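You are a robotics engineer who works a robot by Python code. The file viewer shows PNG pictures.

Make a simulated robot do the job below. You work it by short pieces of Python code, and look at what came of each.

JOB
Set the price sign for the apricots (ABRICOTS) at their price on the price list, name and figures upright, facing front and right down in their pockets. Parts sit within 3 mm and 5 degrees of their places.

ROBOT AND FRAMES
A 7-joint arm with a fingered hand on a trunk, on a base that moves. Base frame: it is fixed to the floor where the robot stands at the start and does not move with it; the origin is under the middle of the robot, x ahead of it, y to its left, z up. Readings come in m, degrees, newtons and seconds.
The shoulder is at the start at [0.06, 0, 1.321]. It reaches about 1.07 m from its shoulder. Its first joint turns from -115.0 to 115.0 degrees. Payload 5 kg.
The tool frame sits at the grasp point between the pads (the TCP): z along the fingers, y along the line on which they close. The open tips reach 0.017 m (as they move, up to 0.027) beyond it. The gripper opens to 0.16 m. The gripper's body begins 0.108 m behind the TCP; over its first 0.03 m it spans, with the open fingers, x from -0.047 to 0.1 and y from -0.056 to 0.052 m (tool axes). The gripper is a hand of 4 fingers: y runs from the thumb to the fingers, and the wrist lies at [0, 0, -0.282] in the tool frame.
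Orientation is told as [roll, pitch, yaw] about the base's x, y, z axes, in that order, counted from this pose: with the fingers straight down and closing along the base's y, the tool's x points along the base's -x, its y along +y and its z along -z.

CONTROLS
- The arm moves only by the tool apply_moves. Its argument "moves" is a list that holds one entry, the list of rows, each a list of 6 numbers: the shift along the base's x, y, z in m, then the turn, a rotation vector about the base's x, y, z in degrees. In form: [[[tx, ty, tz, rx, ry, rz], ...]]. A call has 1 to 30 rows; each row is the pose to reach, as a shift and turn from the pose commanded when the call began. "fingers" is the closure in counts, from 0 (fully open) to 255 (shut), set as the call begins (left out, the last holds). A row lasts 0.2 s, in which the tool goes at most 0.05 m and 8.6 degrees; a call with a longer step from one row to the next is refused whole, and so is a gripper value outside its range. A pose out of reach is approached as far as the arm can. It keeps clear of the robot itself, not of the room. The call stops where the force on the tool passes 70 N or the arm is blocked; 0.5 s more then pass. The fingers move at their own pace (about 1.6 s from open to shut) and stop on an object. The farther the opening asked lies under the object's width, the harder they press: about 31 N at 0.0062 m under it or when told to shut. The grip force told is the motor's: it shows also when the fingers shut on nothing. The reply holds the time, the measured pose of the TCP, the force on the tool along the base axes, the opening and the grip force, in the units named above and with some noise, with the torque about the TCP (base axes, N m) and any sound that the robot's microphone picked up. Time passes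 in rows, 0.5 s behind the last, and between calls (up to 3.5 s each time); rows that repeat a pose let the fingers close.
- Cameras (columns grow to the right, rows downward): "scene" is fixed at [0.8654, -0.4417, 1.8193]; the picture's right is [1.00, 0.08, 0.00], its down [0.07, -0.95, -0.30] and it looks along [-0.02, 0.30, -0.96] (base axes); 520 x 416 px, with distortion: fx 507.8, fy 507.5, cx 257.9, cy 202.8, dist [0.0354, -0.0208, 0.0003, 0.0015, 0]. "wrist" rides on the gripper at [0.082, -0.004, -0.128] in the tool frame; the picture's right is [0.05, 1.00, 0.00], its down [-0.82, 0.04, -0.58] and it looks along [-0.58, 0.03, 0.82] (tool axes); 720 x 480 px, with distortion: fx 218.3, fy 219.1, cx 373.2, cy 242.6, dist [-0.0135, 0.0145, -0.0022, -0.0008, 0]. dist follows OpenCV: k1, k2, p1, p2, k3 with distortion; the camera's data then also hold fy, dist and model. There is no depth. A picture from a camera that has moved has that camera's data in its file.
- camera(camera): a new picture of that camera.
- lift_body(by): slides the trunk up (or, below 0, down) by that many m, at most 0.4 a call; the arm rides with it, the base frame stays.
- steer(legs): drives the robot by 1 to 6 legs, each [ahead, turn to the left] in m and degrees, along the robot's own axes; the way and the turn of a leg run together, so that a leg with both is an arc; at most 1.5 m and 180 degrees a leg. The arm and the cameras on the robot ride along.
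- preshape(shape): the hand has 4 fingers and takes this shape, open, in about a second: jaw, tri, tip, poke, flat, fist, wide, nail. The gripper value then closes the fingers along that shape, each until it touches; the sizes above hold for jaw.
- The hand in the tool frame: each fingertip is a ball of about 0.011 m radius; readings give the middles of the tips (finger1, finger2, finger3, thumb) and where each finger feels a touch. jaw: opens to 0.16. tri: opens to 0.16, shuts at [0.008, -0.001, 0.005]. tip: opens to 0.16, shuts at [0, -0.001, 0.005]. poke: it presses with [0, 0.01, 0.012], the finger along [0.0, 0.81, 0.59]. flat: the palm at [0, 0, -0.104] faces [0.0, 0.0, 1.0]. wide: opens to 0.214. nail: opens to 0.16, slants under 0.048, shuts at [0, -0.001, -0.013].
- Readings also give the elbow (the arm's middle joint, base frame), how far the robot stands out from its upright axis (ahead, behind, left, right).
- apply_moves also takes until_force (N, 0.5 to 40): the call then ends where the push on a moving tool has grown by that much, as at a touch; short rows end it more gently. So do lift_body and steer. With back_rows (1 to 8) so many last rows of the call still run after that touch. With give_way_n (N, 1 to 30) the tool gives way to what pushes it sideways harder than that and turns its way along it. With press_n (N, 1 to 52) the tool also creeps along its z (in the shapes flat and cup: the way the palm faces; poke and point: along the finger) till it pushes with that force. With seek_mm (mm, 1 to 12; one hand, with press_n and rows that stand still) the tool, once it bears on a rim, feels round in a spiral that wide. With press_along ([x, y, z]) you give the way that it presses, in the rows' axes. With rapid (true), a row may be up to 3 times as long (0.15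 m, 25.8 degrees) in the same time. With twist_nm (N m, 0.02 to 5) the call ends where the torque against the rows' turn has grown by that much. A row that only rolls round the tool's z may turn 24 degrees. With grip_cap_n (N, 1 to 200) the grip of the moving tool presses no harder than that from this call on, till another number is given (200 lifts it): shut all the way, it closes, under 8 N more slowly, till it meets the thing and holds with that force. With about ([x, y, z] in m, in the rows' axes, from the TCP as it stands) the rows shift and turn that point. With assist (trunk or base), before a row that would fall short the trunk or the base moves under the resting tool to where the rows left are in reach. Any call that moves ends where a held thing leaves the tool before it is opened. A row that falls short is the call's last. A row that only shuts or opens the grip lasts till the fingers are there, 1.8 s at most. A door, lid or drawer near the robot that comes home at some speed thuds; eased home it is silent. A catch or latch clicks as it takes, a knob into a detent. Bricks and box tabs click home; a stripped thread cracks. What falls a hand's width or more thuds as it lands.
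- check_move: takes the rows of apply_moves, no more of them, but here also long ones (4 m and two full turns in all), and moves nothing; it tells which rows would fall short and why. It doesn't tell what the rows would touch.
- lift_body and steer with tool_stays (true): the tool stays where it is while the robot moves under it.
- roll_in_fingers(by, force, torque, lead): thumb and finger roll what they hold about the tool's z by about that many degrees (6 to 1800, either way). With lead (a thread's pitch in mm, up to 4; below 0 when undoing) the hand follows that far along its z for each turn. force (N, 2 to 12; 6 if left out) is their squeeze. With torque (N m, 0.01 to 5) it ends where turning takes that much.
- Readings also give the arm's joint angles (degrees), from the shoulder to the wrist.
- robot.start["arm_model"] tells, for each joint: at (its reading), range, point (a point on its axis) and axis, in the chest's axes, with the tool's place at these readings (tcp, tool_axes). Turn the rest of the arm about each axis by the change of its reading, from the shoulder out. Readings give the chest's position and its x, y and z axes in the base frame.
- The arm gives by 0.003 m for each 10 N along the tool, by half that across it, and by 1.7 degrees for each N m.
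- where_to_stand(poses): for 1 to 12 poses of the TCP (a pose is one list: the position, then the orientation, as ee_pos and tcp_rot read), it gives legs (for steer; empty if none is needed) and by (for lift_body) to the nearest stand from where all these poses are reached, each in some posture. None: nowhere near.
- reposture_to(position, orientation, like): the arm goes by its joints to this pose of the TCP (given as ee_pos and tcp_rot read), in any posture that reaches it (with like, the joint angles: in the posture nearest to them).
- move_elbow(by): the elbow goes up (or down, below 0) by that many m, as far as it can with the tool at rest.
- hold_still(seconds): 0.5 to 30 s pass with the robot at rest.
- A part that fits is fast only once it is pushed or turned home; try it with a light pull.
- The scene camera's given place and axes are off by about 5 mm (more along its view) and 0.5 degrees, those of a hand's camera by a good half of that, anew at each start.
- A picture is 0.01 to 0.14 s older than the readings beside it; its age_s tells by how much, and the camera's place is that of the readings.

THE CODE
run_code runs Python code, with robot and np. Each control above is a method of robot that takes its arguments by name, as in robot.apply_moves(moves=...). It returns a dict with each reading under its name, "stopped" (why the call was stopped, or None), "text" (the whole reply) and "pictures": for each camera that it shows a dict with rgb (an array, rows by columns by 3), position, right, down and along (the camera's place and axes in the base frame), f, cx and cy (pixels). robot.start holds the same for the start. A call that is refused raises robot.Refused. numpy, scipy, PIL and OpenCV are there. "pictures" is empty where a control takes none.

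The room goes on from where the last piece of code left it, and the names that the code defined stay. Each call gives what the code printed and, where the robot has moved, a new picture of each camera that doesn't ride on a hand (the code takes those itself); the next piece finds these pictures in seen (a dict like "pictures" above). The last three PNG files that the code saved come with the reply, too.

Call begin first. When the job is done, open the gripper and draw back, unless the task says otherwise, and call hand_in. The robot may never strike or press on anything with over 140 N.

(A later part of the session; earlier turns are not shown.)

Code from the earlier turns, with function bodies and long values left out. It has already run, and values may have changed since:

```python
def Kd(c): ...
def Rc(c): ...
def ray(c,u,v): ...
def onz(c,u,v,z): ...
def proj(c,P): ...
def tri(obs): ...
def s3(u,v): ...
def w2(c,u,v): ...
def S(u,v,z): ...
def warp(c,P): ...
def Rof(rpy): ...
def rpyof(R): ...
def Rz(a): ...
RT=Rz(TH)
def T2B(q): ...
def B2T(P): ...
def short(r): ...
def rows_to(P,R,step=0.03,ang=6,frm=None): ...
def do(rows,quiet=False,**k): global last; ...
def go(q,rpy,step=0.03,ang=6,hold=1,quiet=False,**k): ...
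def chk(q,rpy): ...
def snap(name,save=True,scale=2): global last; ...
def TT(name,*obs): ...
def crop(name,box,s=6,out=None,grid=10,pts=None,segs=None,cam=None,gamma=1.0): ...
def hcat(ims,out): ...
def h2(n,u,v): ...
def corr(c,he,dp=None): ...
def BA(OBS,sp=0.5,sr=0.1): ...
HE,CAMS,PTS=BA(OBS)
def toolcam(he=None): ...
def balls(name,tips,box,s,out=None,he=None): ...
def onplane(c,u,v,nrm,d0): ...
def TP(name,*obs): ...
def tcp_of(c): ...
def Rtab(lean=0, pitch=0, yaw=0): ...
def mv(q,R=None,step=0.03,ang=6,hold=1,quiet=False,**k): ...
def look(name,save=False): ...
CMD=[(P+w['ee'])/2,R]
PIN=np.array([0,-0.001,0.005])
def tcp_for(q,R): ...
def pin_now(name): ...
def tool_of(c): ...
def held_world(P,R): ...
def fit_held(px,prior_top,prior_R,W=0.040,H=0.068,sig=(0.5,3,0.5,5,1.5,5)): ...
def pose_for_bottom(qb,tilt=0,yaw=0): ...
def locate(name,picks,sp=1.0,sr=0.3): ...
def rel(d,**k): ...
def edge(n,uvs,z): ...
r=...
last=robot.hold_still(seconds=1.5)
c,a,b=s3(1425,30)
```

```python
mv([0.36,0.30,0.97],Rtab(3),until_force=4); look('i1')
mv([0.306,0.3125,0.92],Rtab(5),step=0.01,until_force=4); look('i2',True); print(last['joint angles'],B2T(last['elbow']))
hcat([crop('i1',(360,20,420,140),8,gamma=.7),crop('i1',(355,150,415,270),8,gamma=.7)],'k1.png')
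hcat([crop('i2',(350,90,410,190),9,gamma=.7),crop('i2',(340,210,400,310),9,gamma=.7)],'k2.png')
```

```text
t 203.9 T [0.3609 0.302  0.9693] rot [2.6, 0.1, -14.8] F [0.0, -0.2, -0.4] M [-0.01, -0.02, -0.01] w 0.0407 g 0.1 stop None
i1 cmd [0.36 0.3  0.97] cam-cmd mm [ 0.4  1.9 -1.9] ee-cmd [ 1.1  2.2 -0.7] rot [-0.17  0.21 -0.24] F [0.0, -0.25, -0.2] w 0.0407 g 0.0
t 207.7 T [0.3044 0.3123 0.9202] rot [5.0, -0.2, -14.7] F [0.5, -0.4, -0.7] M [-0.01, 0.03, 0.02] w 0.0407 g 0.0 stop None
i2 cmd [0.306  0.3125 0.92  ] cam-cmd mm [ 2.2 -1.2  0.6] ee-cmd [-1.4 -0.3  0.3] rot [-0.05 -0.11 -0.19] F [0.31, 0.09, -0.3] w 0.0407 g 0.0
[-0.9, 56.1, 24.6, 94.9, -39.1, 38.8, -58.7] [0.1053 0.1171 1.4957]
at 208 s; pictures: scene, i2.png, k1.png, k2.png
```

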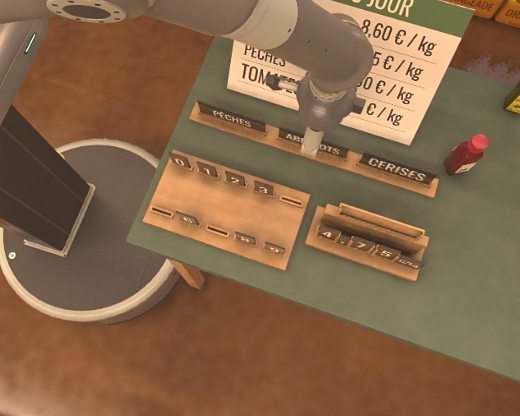

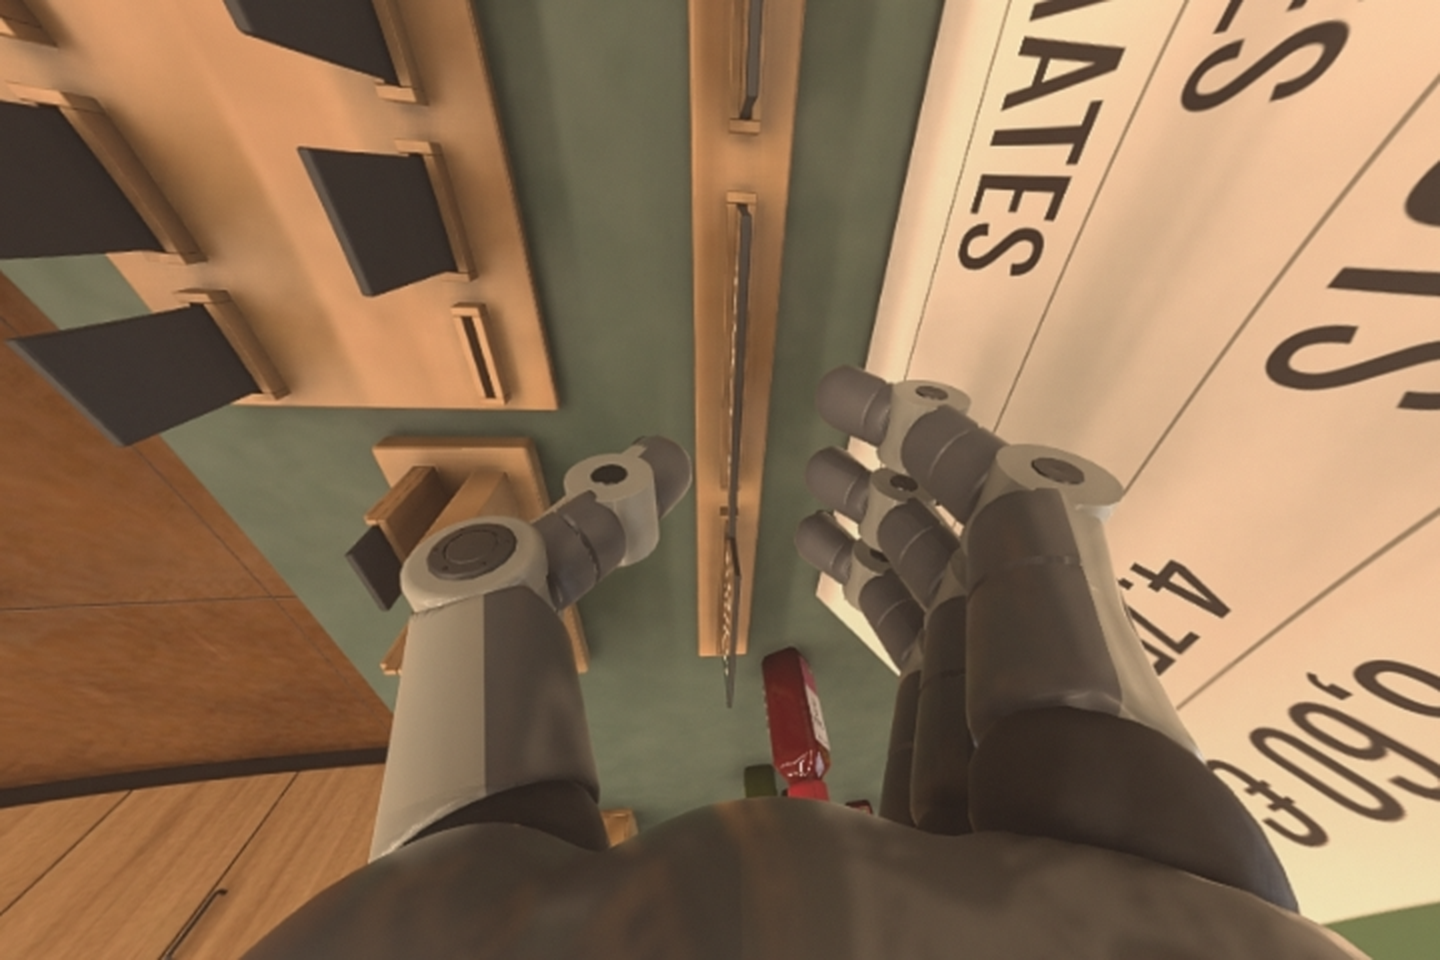

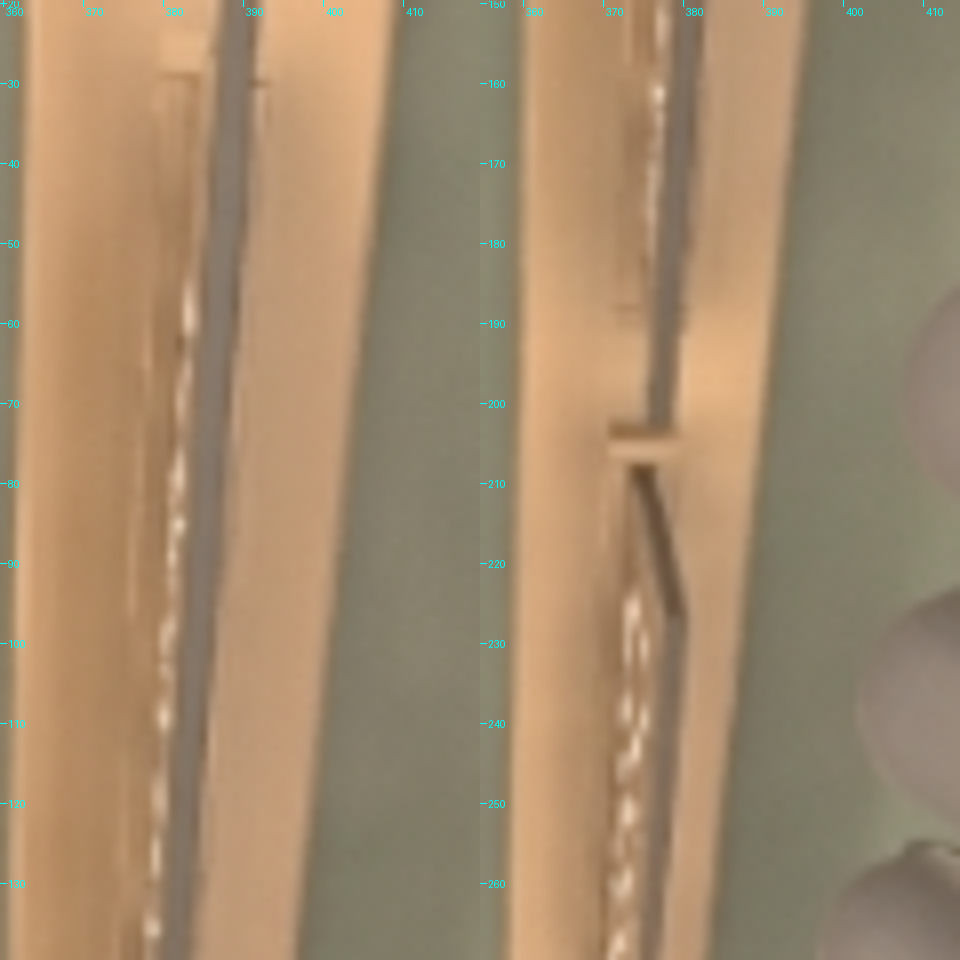

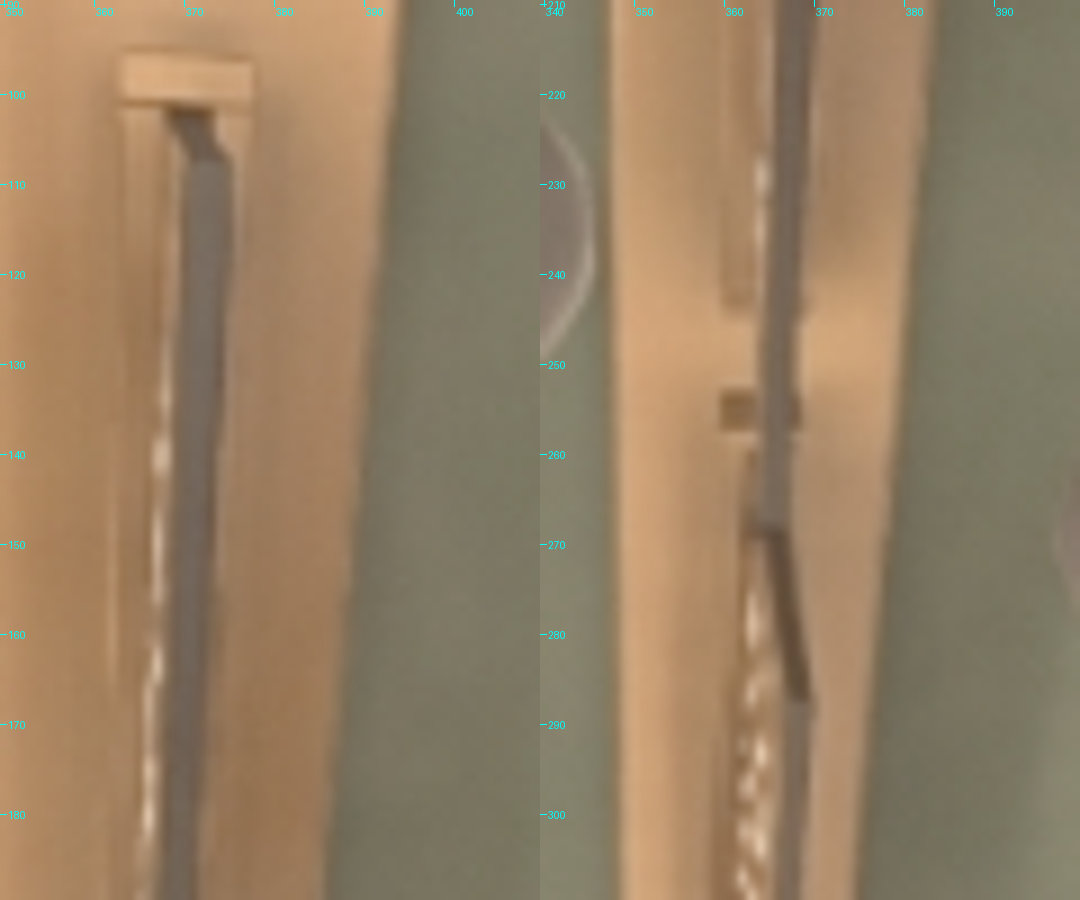

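```python
m=edge('i2',[(372.7,107.3),(365.7,268.0)],0.869)
PR=locate('i2',{'rackBR':(278.3,204.5),'nameFR':(349.0,327.5),'cerR':(364.5,353.0),'abrL':(372.7,107.3),'abrR':(365.7,268.0),'cerL':(368.5,287.5)})
m=edge('i2',[(372.7,107.3),(365.7,268.0)],0.869)
pin=B2T(PR[0]+PR[1]@PIN); print(pin)
d=np.array([m[0],m[1]+0.0005,0.869-0.0065])-pin; print(d)
rel([d[0],d[1],-0.025],step=0.01,fingers=220); rel([0,0,d[2]+0.025],step=0.005,until_force=3)
look('i3'); print(pin_now('i3'),last.get('touch'),last['fingertips'])
crop('i3',(320,90,440,330),5,'k1.png',gamma=.8)
```

```text
i2 [0.2319 0.3113 0.869  0.3815 0.3109 0.869 ] mid [0.3067 0.3111 0.869 ] len 0.14959045882242972
loc [-0.25  0.06 -0.18] [0.4  0.13 0.05] res [ 0.2 -0.6 -0.2 -0.3  0.4  0.4 -0.2  0.1  0.5  0.2 -0.6  0.1]
i2 [0.2312 0.3126 0.869  0.3804 0.3122 0.869 ] mid [0.3058 0.3124 0.869 ] len 0.1492055761702112
[0.3077 0.3118 0.9152]
[-0.0019  0.0011 -0.0527]
t 209.5 T [0.3043 0.3137 0.8944] rot [5.0, -0.2, -14.7] F [-0.8, -0.3, 0.1] M [-0.02, -0.03, 0.0] w 0.0206 g 0.1 stop None
t 211.1 T [0.3041 0.3137 0.8667] rot [5.0, -0.2, -14.7] F [-0.7, -0.1, -0.3] M [0.0, 0.0, 0.02] w 0.0216 g 0.0 stop None
i3 cmd [0.3041 0.3136 0.8673] cam-cmd mm [ 1.8 -0.6 -1.2] ee-cmd [-0.3  0.1 -0.6] rot [ 0.01 -0.08 -0.16] F [0.17, 0.06, -0.05] w 0.0216 g 0.1
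[0.3059 0.3125 0.861 ] None [[0.0294, 0.0202, 0.0061], [-0.0003, 0.0221, 0.0067], [-0.0304, 0.0215, 0.0071], [0.0002, -0.0238, 0.0031]]
at 212 s; pictures: scene, k1.png
```

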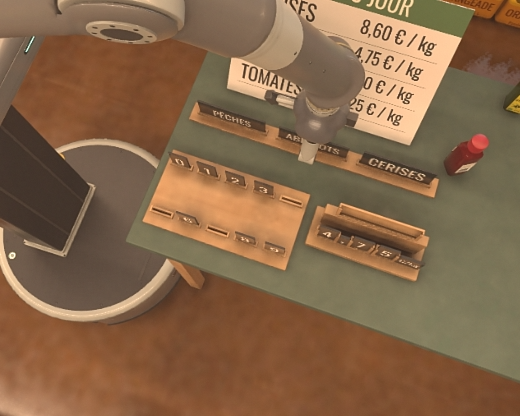

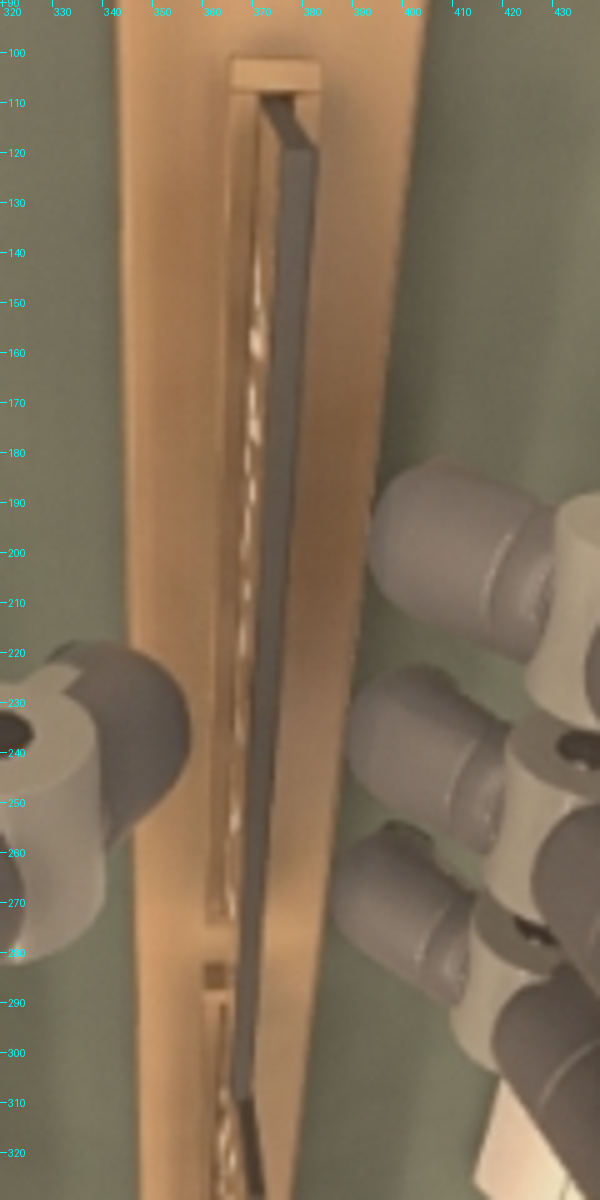

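```python
rel([0,0,0.001]); 
do([[0]*6]*8,fingers=255,grip_cap_n=7.5); look('i4'); print(last.get('touch'),last['fingertips'])
rel([0,0,0.02],step=0.004); rel([0,-0.01,0.06],step=0.015); look('i5'); print(last.get('touch'))
hcat([crop('i4',(360,95,400,155),12,gamma=.8),crop('i5',(360,95,400,155),12,gamma=.8)],'k1.png')
hcat([crop('i4',(345,240,390,320),11,gamma=.8),crop('i5',(345,240,390,320),11,gamma=.8)],'k2.png')
crop('i5',(320,90,440,330),5,'k3.png',gamma=.8)
```

```text
t 212.1 T [0.3037 0.3137 0.8668] rot [5.0, -0.2, -14.7] F [0.0, 0.4, 0.4] M [0.0, 0.0, 0.0] w 0.0216 g 0.1 stop None
t 214.5 T [0.3037 0.3138 0.8666] rot [5.1, -0.2, -14.7] F [1.3, -0.1, -0.1] M [0.03, 0.01, 0.02] w 0.0006 g 7.5 stop None
i4 cmd [0.3041 0.3136 0.8683] cam-cmd mm [ 1.6 -0.5 -2.3] ee-cmd [-0.4  0.1 -1.7] rot [ 0.03 -0.06 -0.11] F [-0.07, 0.33, 0.1] w 0.0006 g 7.1
[[0.0295, 0.0014, 0.0063], [-0.0006, 0.0013, 0.0051], [-0.0298, 0.0006, 0.0065], [-0.0002, -0.0022, 0.0044]] [[0.0304, 0.0097, 0.0061], [-0.0011, 0.0104, 0.0061], [-0.0303, 0.0079, 0.0063], [-0.0002, -0.0129, 0.004]]
t 216.6 T [0.3054 0.3131 0.8869] rot [5.1, -0.2, -14.8] F [-0.8, -0.9, -1.3] M [0.01, 0.0, -0.01] w 0.0003 g 7.3 stop None
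t 218.1 T [0.3052 0.3029 0.9474] rot [5.0, -0.1, -14.8] F [0.1, -0.2, -0.3] M [-0.01, 0.05, 0.03] w 0.0003 g 7.2 stop None
i5 cmd [0.3041 0.3036 0.9483] cam-cmd mm [ 2.1  0.8 -1.6] ee-cmd [ 0.9 -0.7 -0.8] rot [-0.06 -0.06 -0.12] F [0.11, 0.01, -0.08] w 0.0003 g 7.3
[[0.0297, 0.0013, 0.0049], [0.0001, 0.0017, 0.0047], [-0.0303, 0.0003, 0.0057], [-0.0002, -0.0031, 0.0055]]
at 219 s; pictures: scene, k1.png, k2.png, k3.png
```

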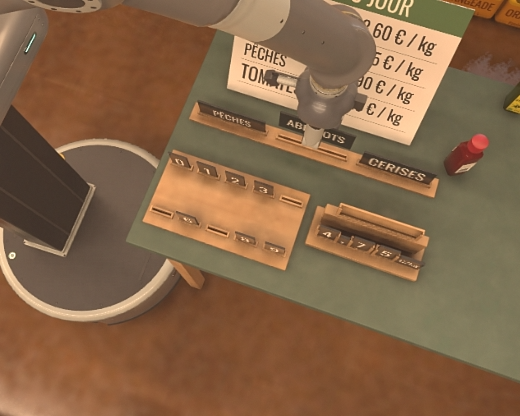

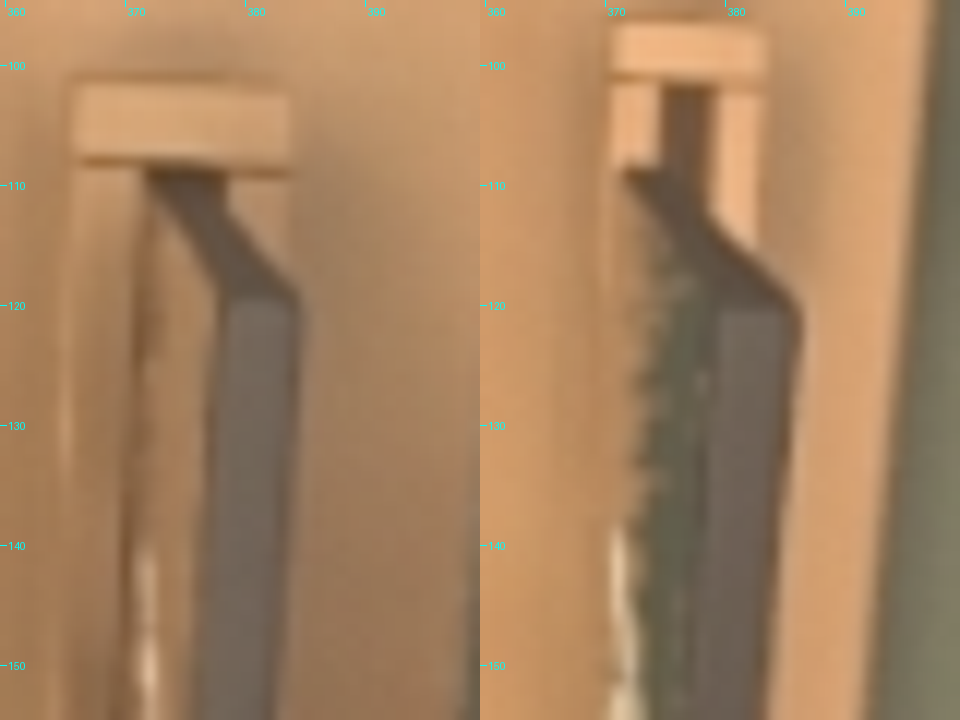

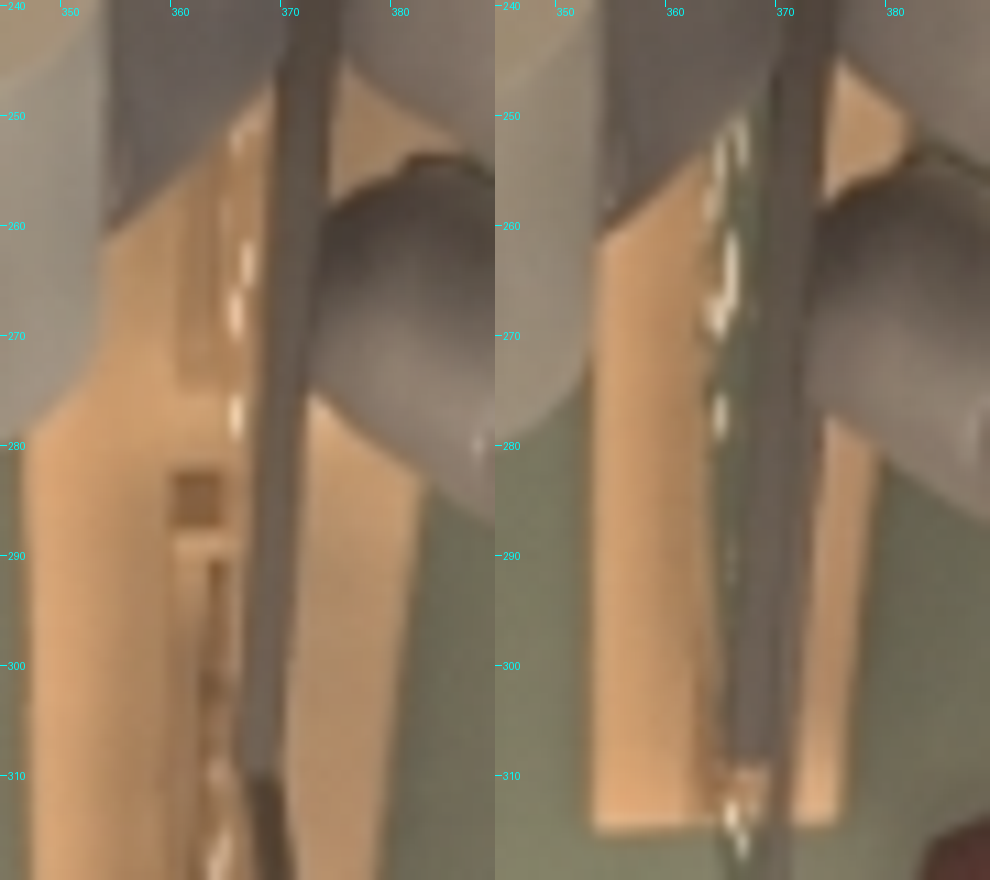

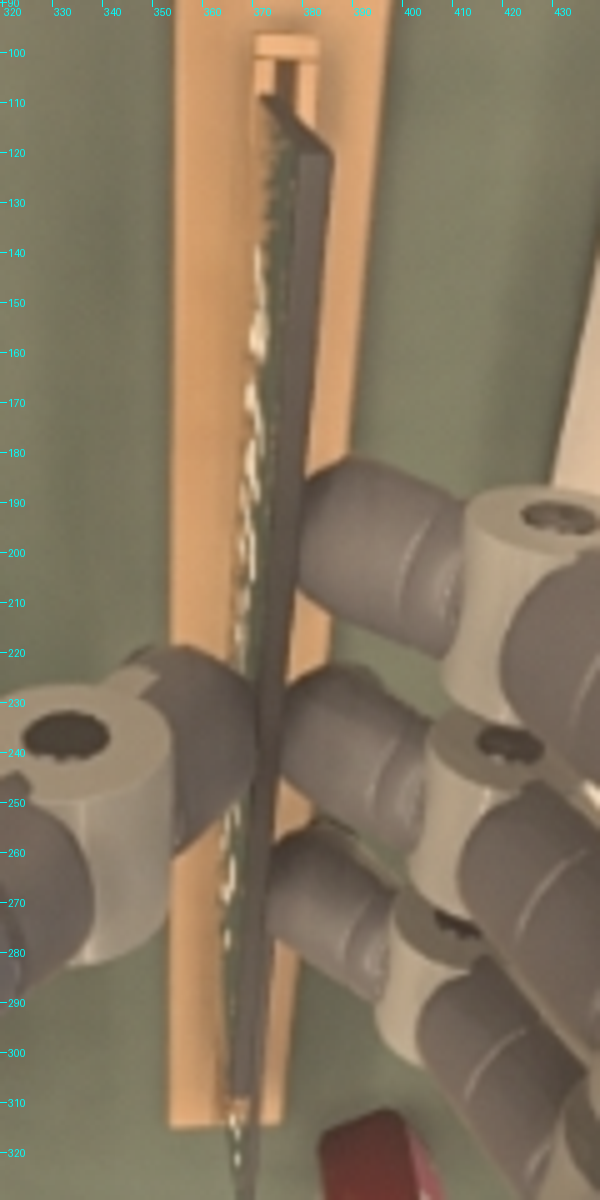

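```python
PR=locate('i4',{'abrL':(381.2,119.4),'abrR':(368.2,309.7)},sp=1.5)
prior=(PR[1].T@(T2B([0.3058,0.3128,0.869])-PR[0]),PR[1].T@RT); print(prior[0])
HELD=fit_held({'nb':(374.0,108.5),'nt':(383.0,120.3),'ft':(368.0,309.3)},*prior,W=0.1495,H=0.060,sig=(1,3,1,5,1.5,1)); print(HELD)
PTS['NL']=np.array([0.3928,0.1678,0.9333]); PTS['NR']=np.array([0.5465,0.1680,0.9325])
q,R=pose_for_bottom([0.4697,0.1679,0.945],1.0); print(q,rpyof(R))
rel([0,-0.02,0.075],step=0.02); mv([q[0],q[1],1.03],R,step=0.025)
mv(q,R,step=0.008,until_force=3); look('i6',True); print(held_world(*tool_of(CAMS['i6'])),last['joint angles'])
hcat([crop('i6',(355,90,405,150),10,gamma=.8,pts=np.array([PTS['NL']]),cam=CAMS['i6']),crop('i6',(345,240,395,320),10,gamma=.8,pts=np.array([PTS['NR']]),cam=CAMS['i6'])],'k1.png')
```

```text
loc [ 0.24 -0.17  0.3 ] [-0.01 -0.1   0.35] res [-0.1 -0.   0.2  0. ]
[ 0.0003 -0.0004 -0.0027]
fit [ 0.44  0.08  0.17  1.02  0.66 -0.31] res [-0.01  0.03 -0.   -0.05  0.02 -0.02]
(array([-0.0001, -0.0003, -0.0028]), array([[-0.9998, -0.01  , -0.0143],
       [-0.011 ,  0.9975,  0.0694],
       [ 0.0136,  0.0695, -0.9975]]), 0.1495, 0.06)
[0.4696 0.1674 1.0022] [  4.9788  -0.8291 -14.0414]
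t 220.0 T [0.3037 0.2841 1.0243] rot [5.0, -0.1, -14.8] F [0.1, -0.7, -0.2] M [0.03, 0.02, -0.02] w 0.0003 g 7.2 stop None
t 222.2 T [0.4696 0.168  1.0298] rot [4.9, -0.9, -14.1] F [-0.2, 0.9, 0.2] M [-0.02, 0.0, 0.0] w 0.0 g 7.5 stop None
t 223.9 T [0.4689 0.1673 1.0004] rot [4.9, -1.0, -14.1] F [0.0, -0.9, -0.2] M [0.0, 0.0, 0.01] w 0.0004 g 7.6 stop None
i6 cmd [0.4696 0.1674 1.0022] cam-cmd mm [ 0.8 -1.5 -2.4] ee-cmd [-0.7 -0.2 -1.6] rot [-0.19 -0.02 -0.09] F [0.24, 0.18, -0.59] w 0.0005 g 7.0
({'nb': array([0.3957, 0.1663, 0.9426]), 'fb': array([0.5452, 0.1661, 0.9426]), 'nt': array([0.3957, 0.1655, 1.0026]), 'ft': array([0.5452, 0.1653, 1.0026])}, array([ 0.7964, -0.0253, -0.0743])) [10.5, 62.5, 26.2, 64.8, -40.1, 65.8, -92.3]
at 224 s; pictures: scene, i6.png, k1.png
```

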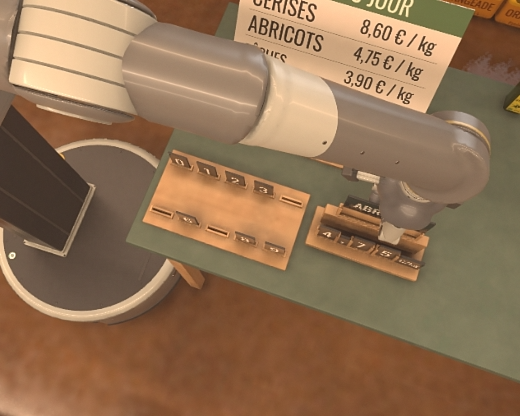

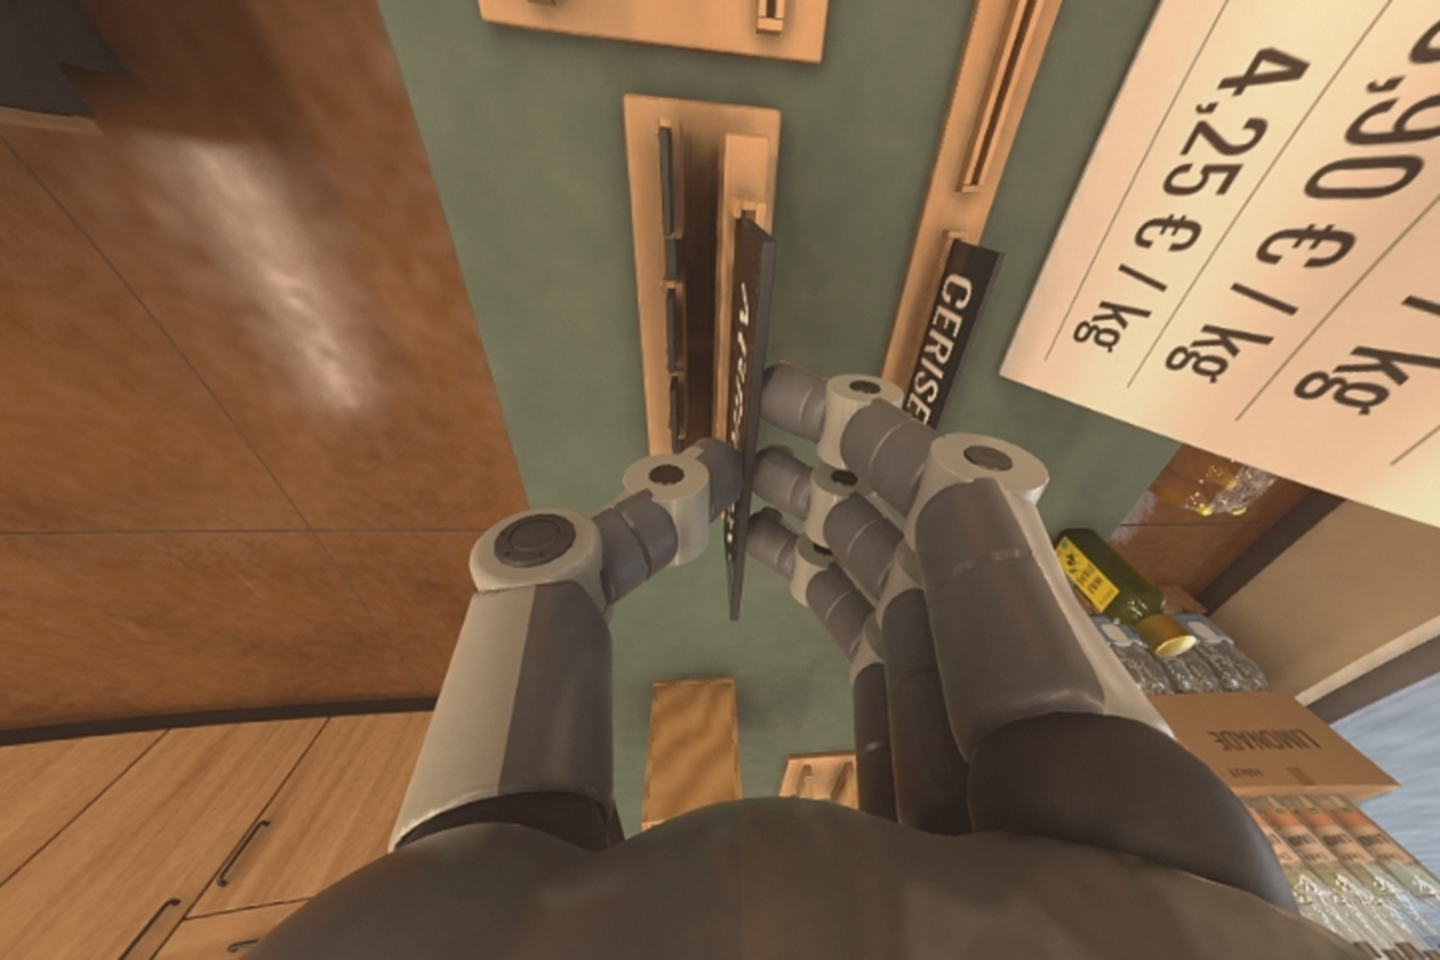

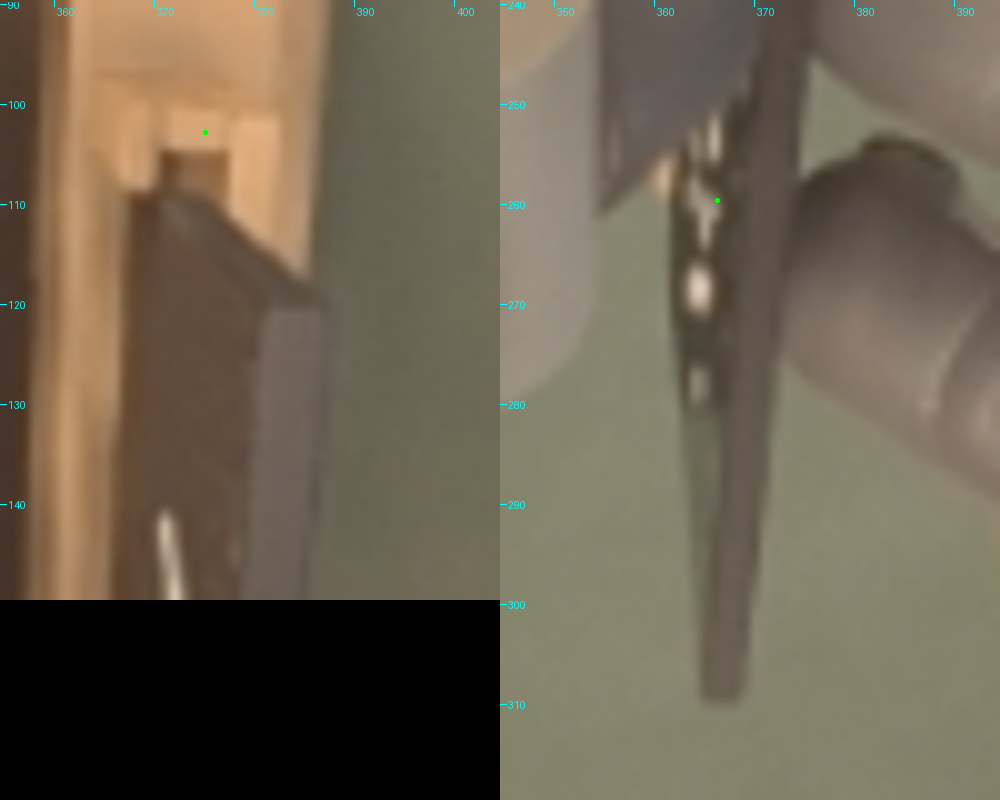

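```python
HELD=fit_held({'nb':(373.0,108.6),'nt':(383.8,120.4),'ft':(366.8,310.0)},HELD[0],HELD[1],W=0.1495,H=0.060,sig=(1,3,1,5,1.5,2))
PTS['NlipL']=np.array([0.3941,0.1634,0.9309]); PTS['NlipR']=np.array([0.5453,0.1638,0.9305]); PTS['stepFL']=np.array([0.3705,0.1607,0.8872])
print(proj(CAMS['i6'],T2B(np.array([PTS[k] for k in ('NlipL','NlipR','NbL','stepBL','stepFL','rackBR','rackFR')]))))
PR=locate('i6',{'NL':(374.0,102.5),'NlipL':(367.8,104.5),'NlipR':(361.0,257.3),'NbL':(382.6,101.3),'stepBL':(384.6,68.0),'stepFL':(362.0,66.5),'rackBR':(410.3,31.0),'rackFR':(240.5,9.5),'cerL':(502.3,125.8)})
print(held_world(*PR))
hcat([crop('i6',(350,55,400,125),12,gamma=.8,pts=np.array(list(PTS.values())),cam=CAMS['i6']),crop('i6',(345,230,385,280),14,gamma=.8,pts=np.array(list(PTS.values())),cam=CAMS['i6'])],'k1.png')
```

```text
fit [-0.01 -0.38  0.52 -1.05 -0.1  -0.57] res [-0.    0.06 -0.   -0.02  0.01 -0.09]
[[368.9307 104.207 ]
 [362.6267 257.7151]
 [383.131  101.076 ]
 [385.3287  68.2322]
 [363.5683  66.7702]
 [411.023   30.9146]
 [242.9141  10.2639]]
loc [-0.28  0.48 -0.87] [ 0.12 -0.09 -0.  ] res [ 0.   0.3  0.  -0.3  0.9  0.7 -0.5 -0.3 -0.3 -0.1  0.5 -0.  -0.1 -0.6  0.6 -0.1 -0.8  0.5]
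({'nb': array([0.3958, 0.1664, 0.9421]), 'fb': array([0.5453, 0.1648, 0.9427]), 'nt': array([0.3956, 0.1666, 1.0021]), 'ft': array([0.5451, 0.1649, 1.0027])}, array([-0.1302, -0.2118, -0.649 ]))
at 224 s; pictures: k1.png
```

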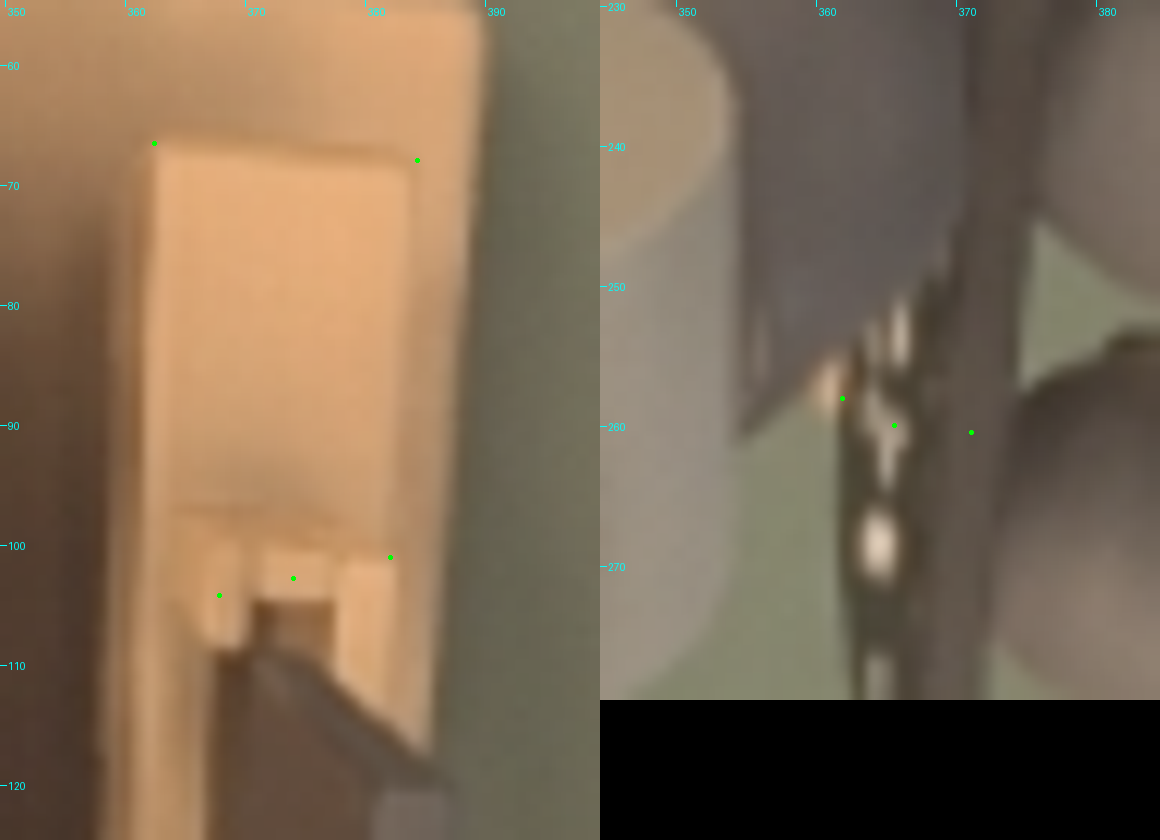

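```python
mv(B2T(CMD[0])+[-0.001,0.0024,0],Rz(0.8)@CMD[1]); r=rel([0,0,-0.006],step=0.002,until_force=2); look('i7'); print(held_world(*tool_of(CAMS['i7'])))
def ends(n,out='k1.png',pts=False):
    k=dict(pts=np.array(list(PTS.values())),cam=CAMS[n]) if pts else {}
    hcat([crop(n,(355,90,395,135),16,gamma=.8,**k),crop(n,(350,240,385,315),14,gamma=.8,**k)],out)
ends('i7')
```

```text
t 225.0 T [0.4694 0.17   0.9999] rot [4.9, -0.9, -13.4] F [0.5, -0.1, 0.6] M [0.02, 0.02, 0.0] w 0.0005 g 7.6 stop None
t 226.4 T [0.4704 0.1684 0.9945] rot [4.9, -0.9, -13.1] F [-0.2, -0.5, -0.3] M [-0.01, -0.01, 0.02] w 0.0005 g 7.4 stop None
i7 cmd [0.4686 0.1698 0.9962] cam-cmd mm [ 1.4 -0.8 -3.6] ee-cmd [ 1.8 -1.4 -1.7] rot [-0.17  0.02  0.03] F [-0.07, 0.17, -0.14] w 0.0005 g 7.7
({'nb': array([0.3954, 0.1674, 0.9358]), 'fb': array([0.5449, 0.1681, 0.936 ]), 'nt': array([0.3953, 0.1677, 0.9958]), 'ft': array([0.5448, 0.1684, 0.996 ])}, array([-0.2359, -0.0735,  0.2738]))
at 227 s; pictures: scene, k1.png
```

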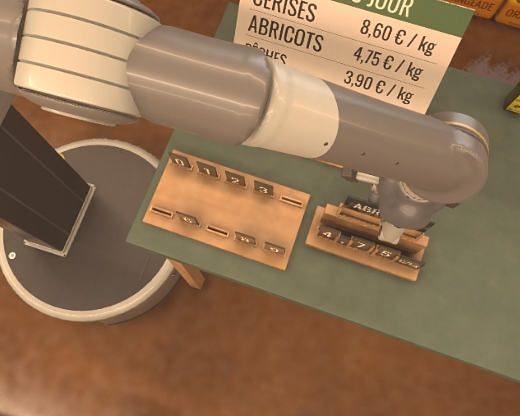

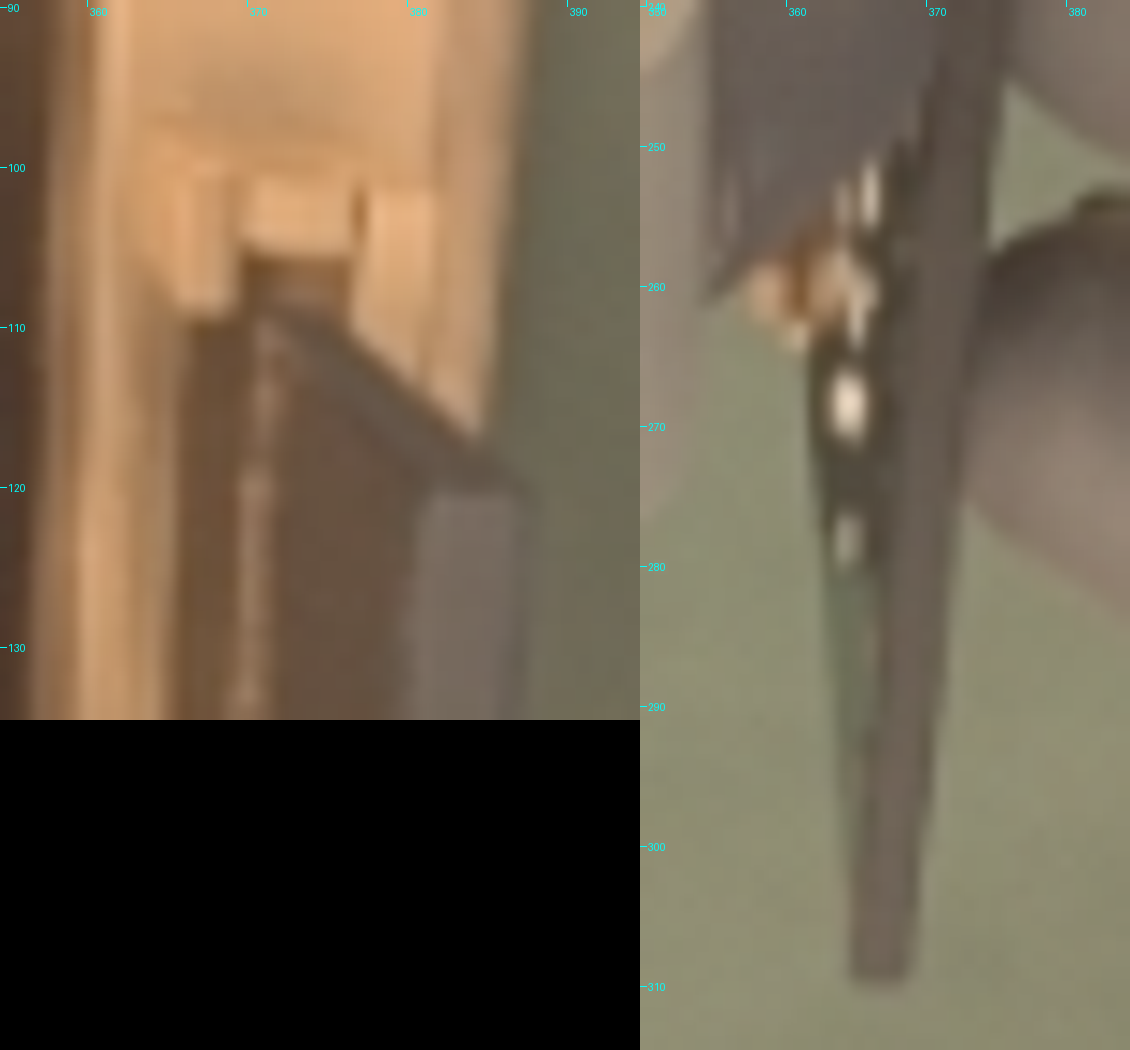

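```python
mv(B2T(CMD[0])+[-0.0011,-0.0002,0],Rz(-0.45)@CMD[1]); r=rel([0,0,-0.002],step=0.001,until_force=2); look('i8'); ends('i8','k1.png')
if not r['stopped']:
    r=rel([0,0,-0.008],step=0.001,until_force=2); look('i9'); print(held_world(*tool_of(CAMS['i9']))); ends('i9','k2.png')
```

```text
t 227.4 T [0.4678 0.1696 0.9956] rot [4.9, -0.9, -13.6] F [-0.3, 0.3, -0.4] M [-0.04, -0.03, 0.02] w 0.0005 g 8.2 stop None
t 228.5 T [0.4675 0.1693 0.9921] rot [4.9, -0.9, -13.6] F [0.3, -0.2, -0.2] M [-0.03, -0.01, 0.01] w 0.0007 g 7.4 stop None
i8 cmd [0.4675 0.1696 0.9942] cam-cmd mm [ 1.5 -1.  -2.5] ee-cmd [-0.1 -0.3 -2. ] rot [-0.17 -0.01 -0.08] F [-0.02, 0.1, -0.54] w 0.0007 g 7.0
t 231.2 T [0.4683 0.1691 0.9871] rot [4.9, -0.8, -13.7] F [1.0, -0.5, -0.6] M [-0.01, 0.0, -0.02] w 0.0016 g 7.8 stop stopped in row 8: the force on the tool changed by as much as was asked; the commanded pose now lies on the row's line, as far along as the tool got
i9 cmd [0.4683 0.1691 0.9871] cam-cmd mm [2.3 0.5 0.6] ee-cmd [ 0.1 -0.4  0.3] rot [-0.03 -0.02 -0.07] F [0.0, -0.23, -0.67] w 0.0016 g 7.6
({'nb': array([0.396 , 0.1688, 0.9309]), 'fb': array([0.5455, 0.1681, 0.9311]), 'nt': array([0.3959, 0.169 , 0.9909]), 'ft': array([0.5454, 0.1682, 0.9911])}, array([-0.1693, -0.0858, -0.2843]))
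at 232 s; pictures: scene, k1.png, k2.png
```

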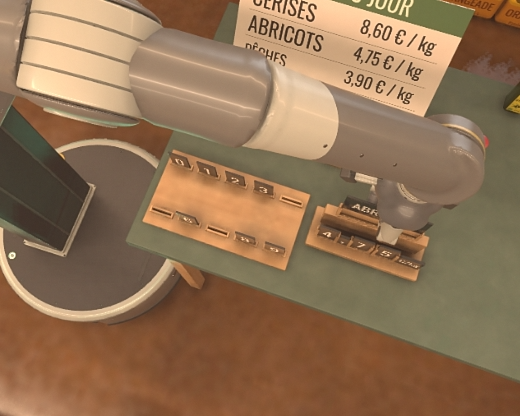

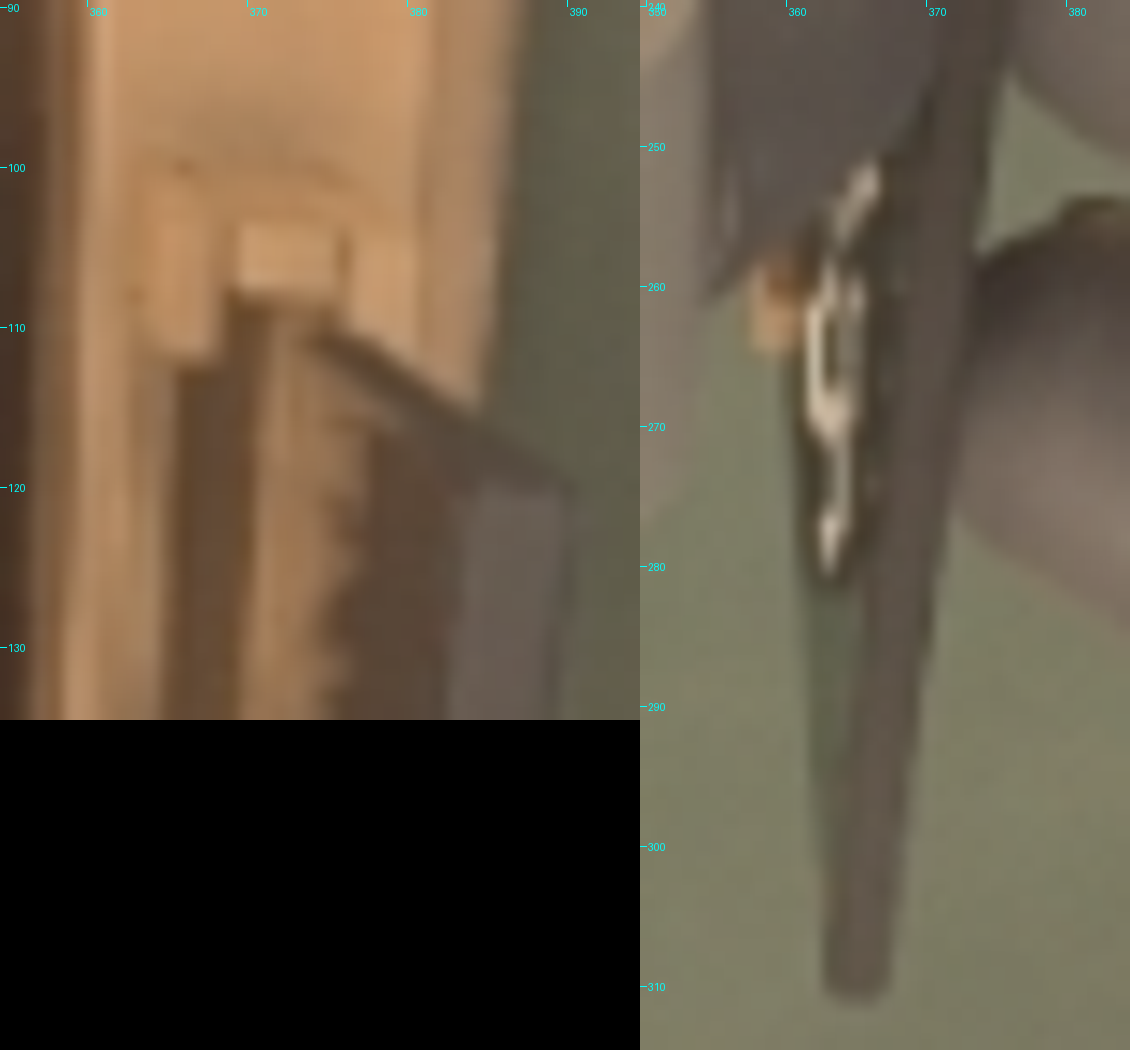

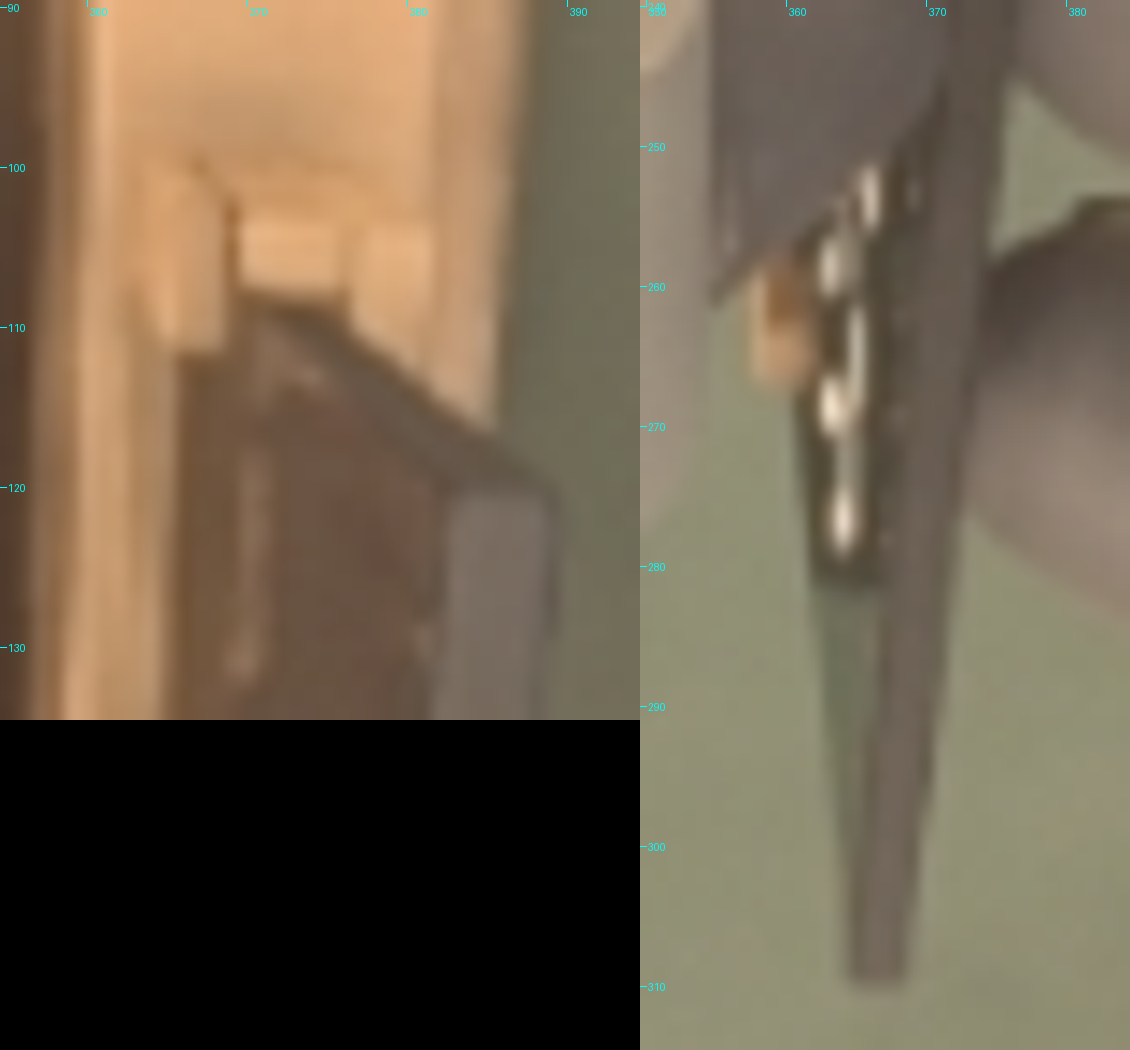

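```python
r=rel([0,0,-0.005],step=0.001,until_force=2.5); look('i10'); print(held_world(*tool_of(CAMS['i10'])),last.get('touch'),last['ft_torque']); ends('i10','k1.png')
```

```text
t 233.3 T [0.4681 0.1695 0.9834] rot [4.9, -0.9, -13.7] F [0.2, 0.5, 0.0] M [0.02, 0.01, -0.04] w 0.0003 g 8.4 stop None
i10 cmd [0.4683 0.1691 0.9821] cam-cmd mm [ 2.1  0.3 -0.2] ee-cmd [-0.2  0.4  1.3] rot [-0.07 -0.19 -0.08] F [1.07, -0.44, -0.24] w 0.0003 g 7.1
({'nb': array([0.396 , 0.1686, 0.9249]), 'fb': array([0.5455, 0.1678, 0.9256]), 'nt': array([0.3957, 0.1688, 0.9849]), 'ft': array([0.5452, 0.1681, 0.9856])}, array([-0.2085, -0.2646, -0.2985])) [[0.0311, 0.0017, 0.0057], [0.0001, 0.001, 0.0059], [-0.0297, -0.0003, 0.0061], [0.0002, -0.0025, 0.0048]] [0.0, -0.04, 0.02]
at 234 s; pictures: scene, k1.png
```

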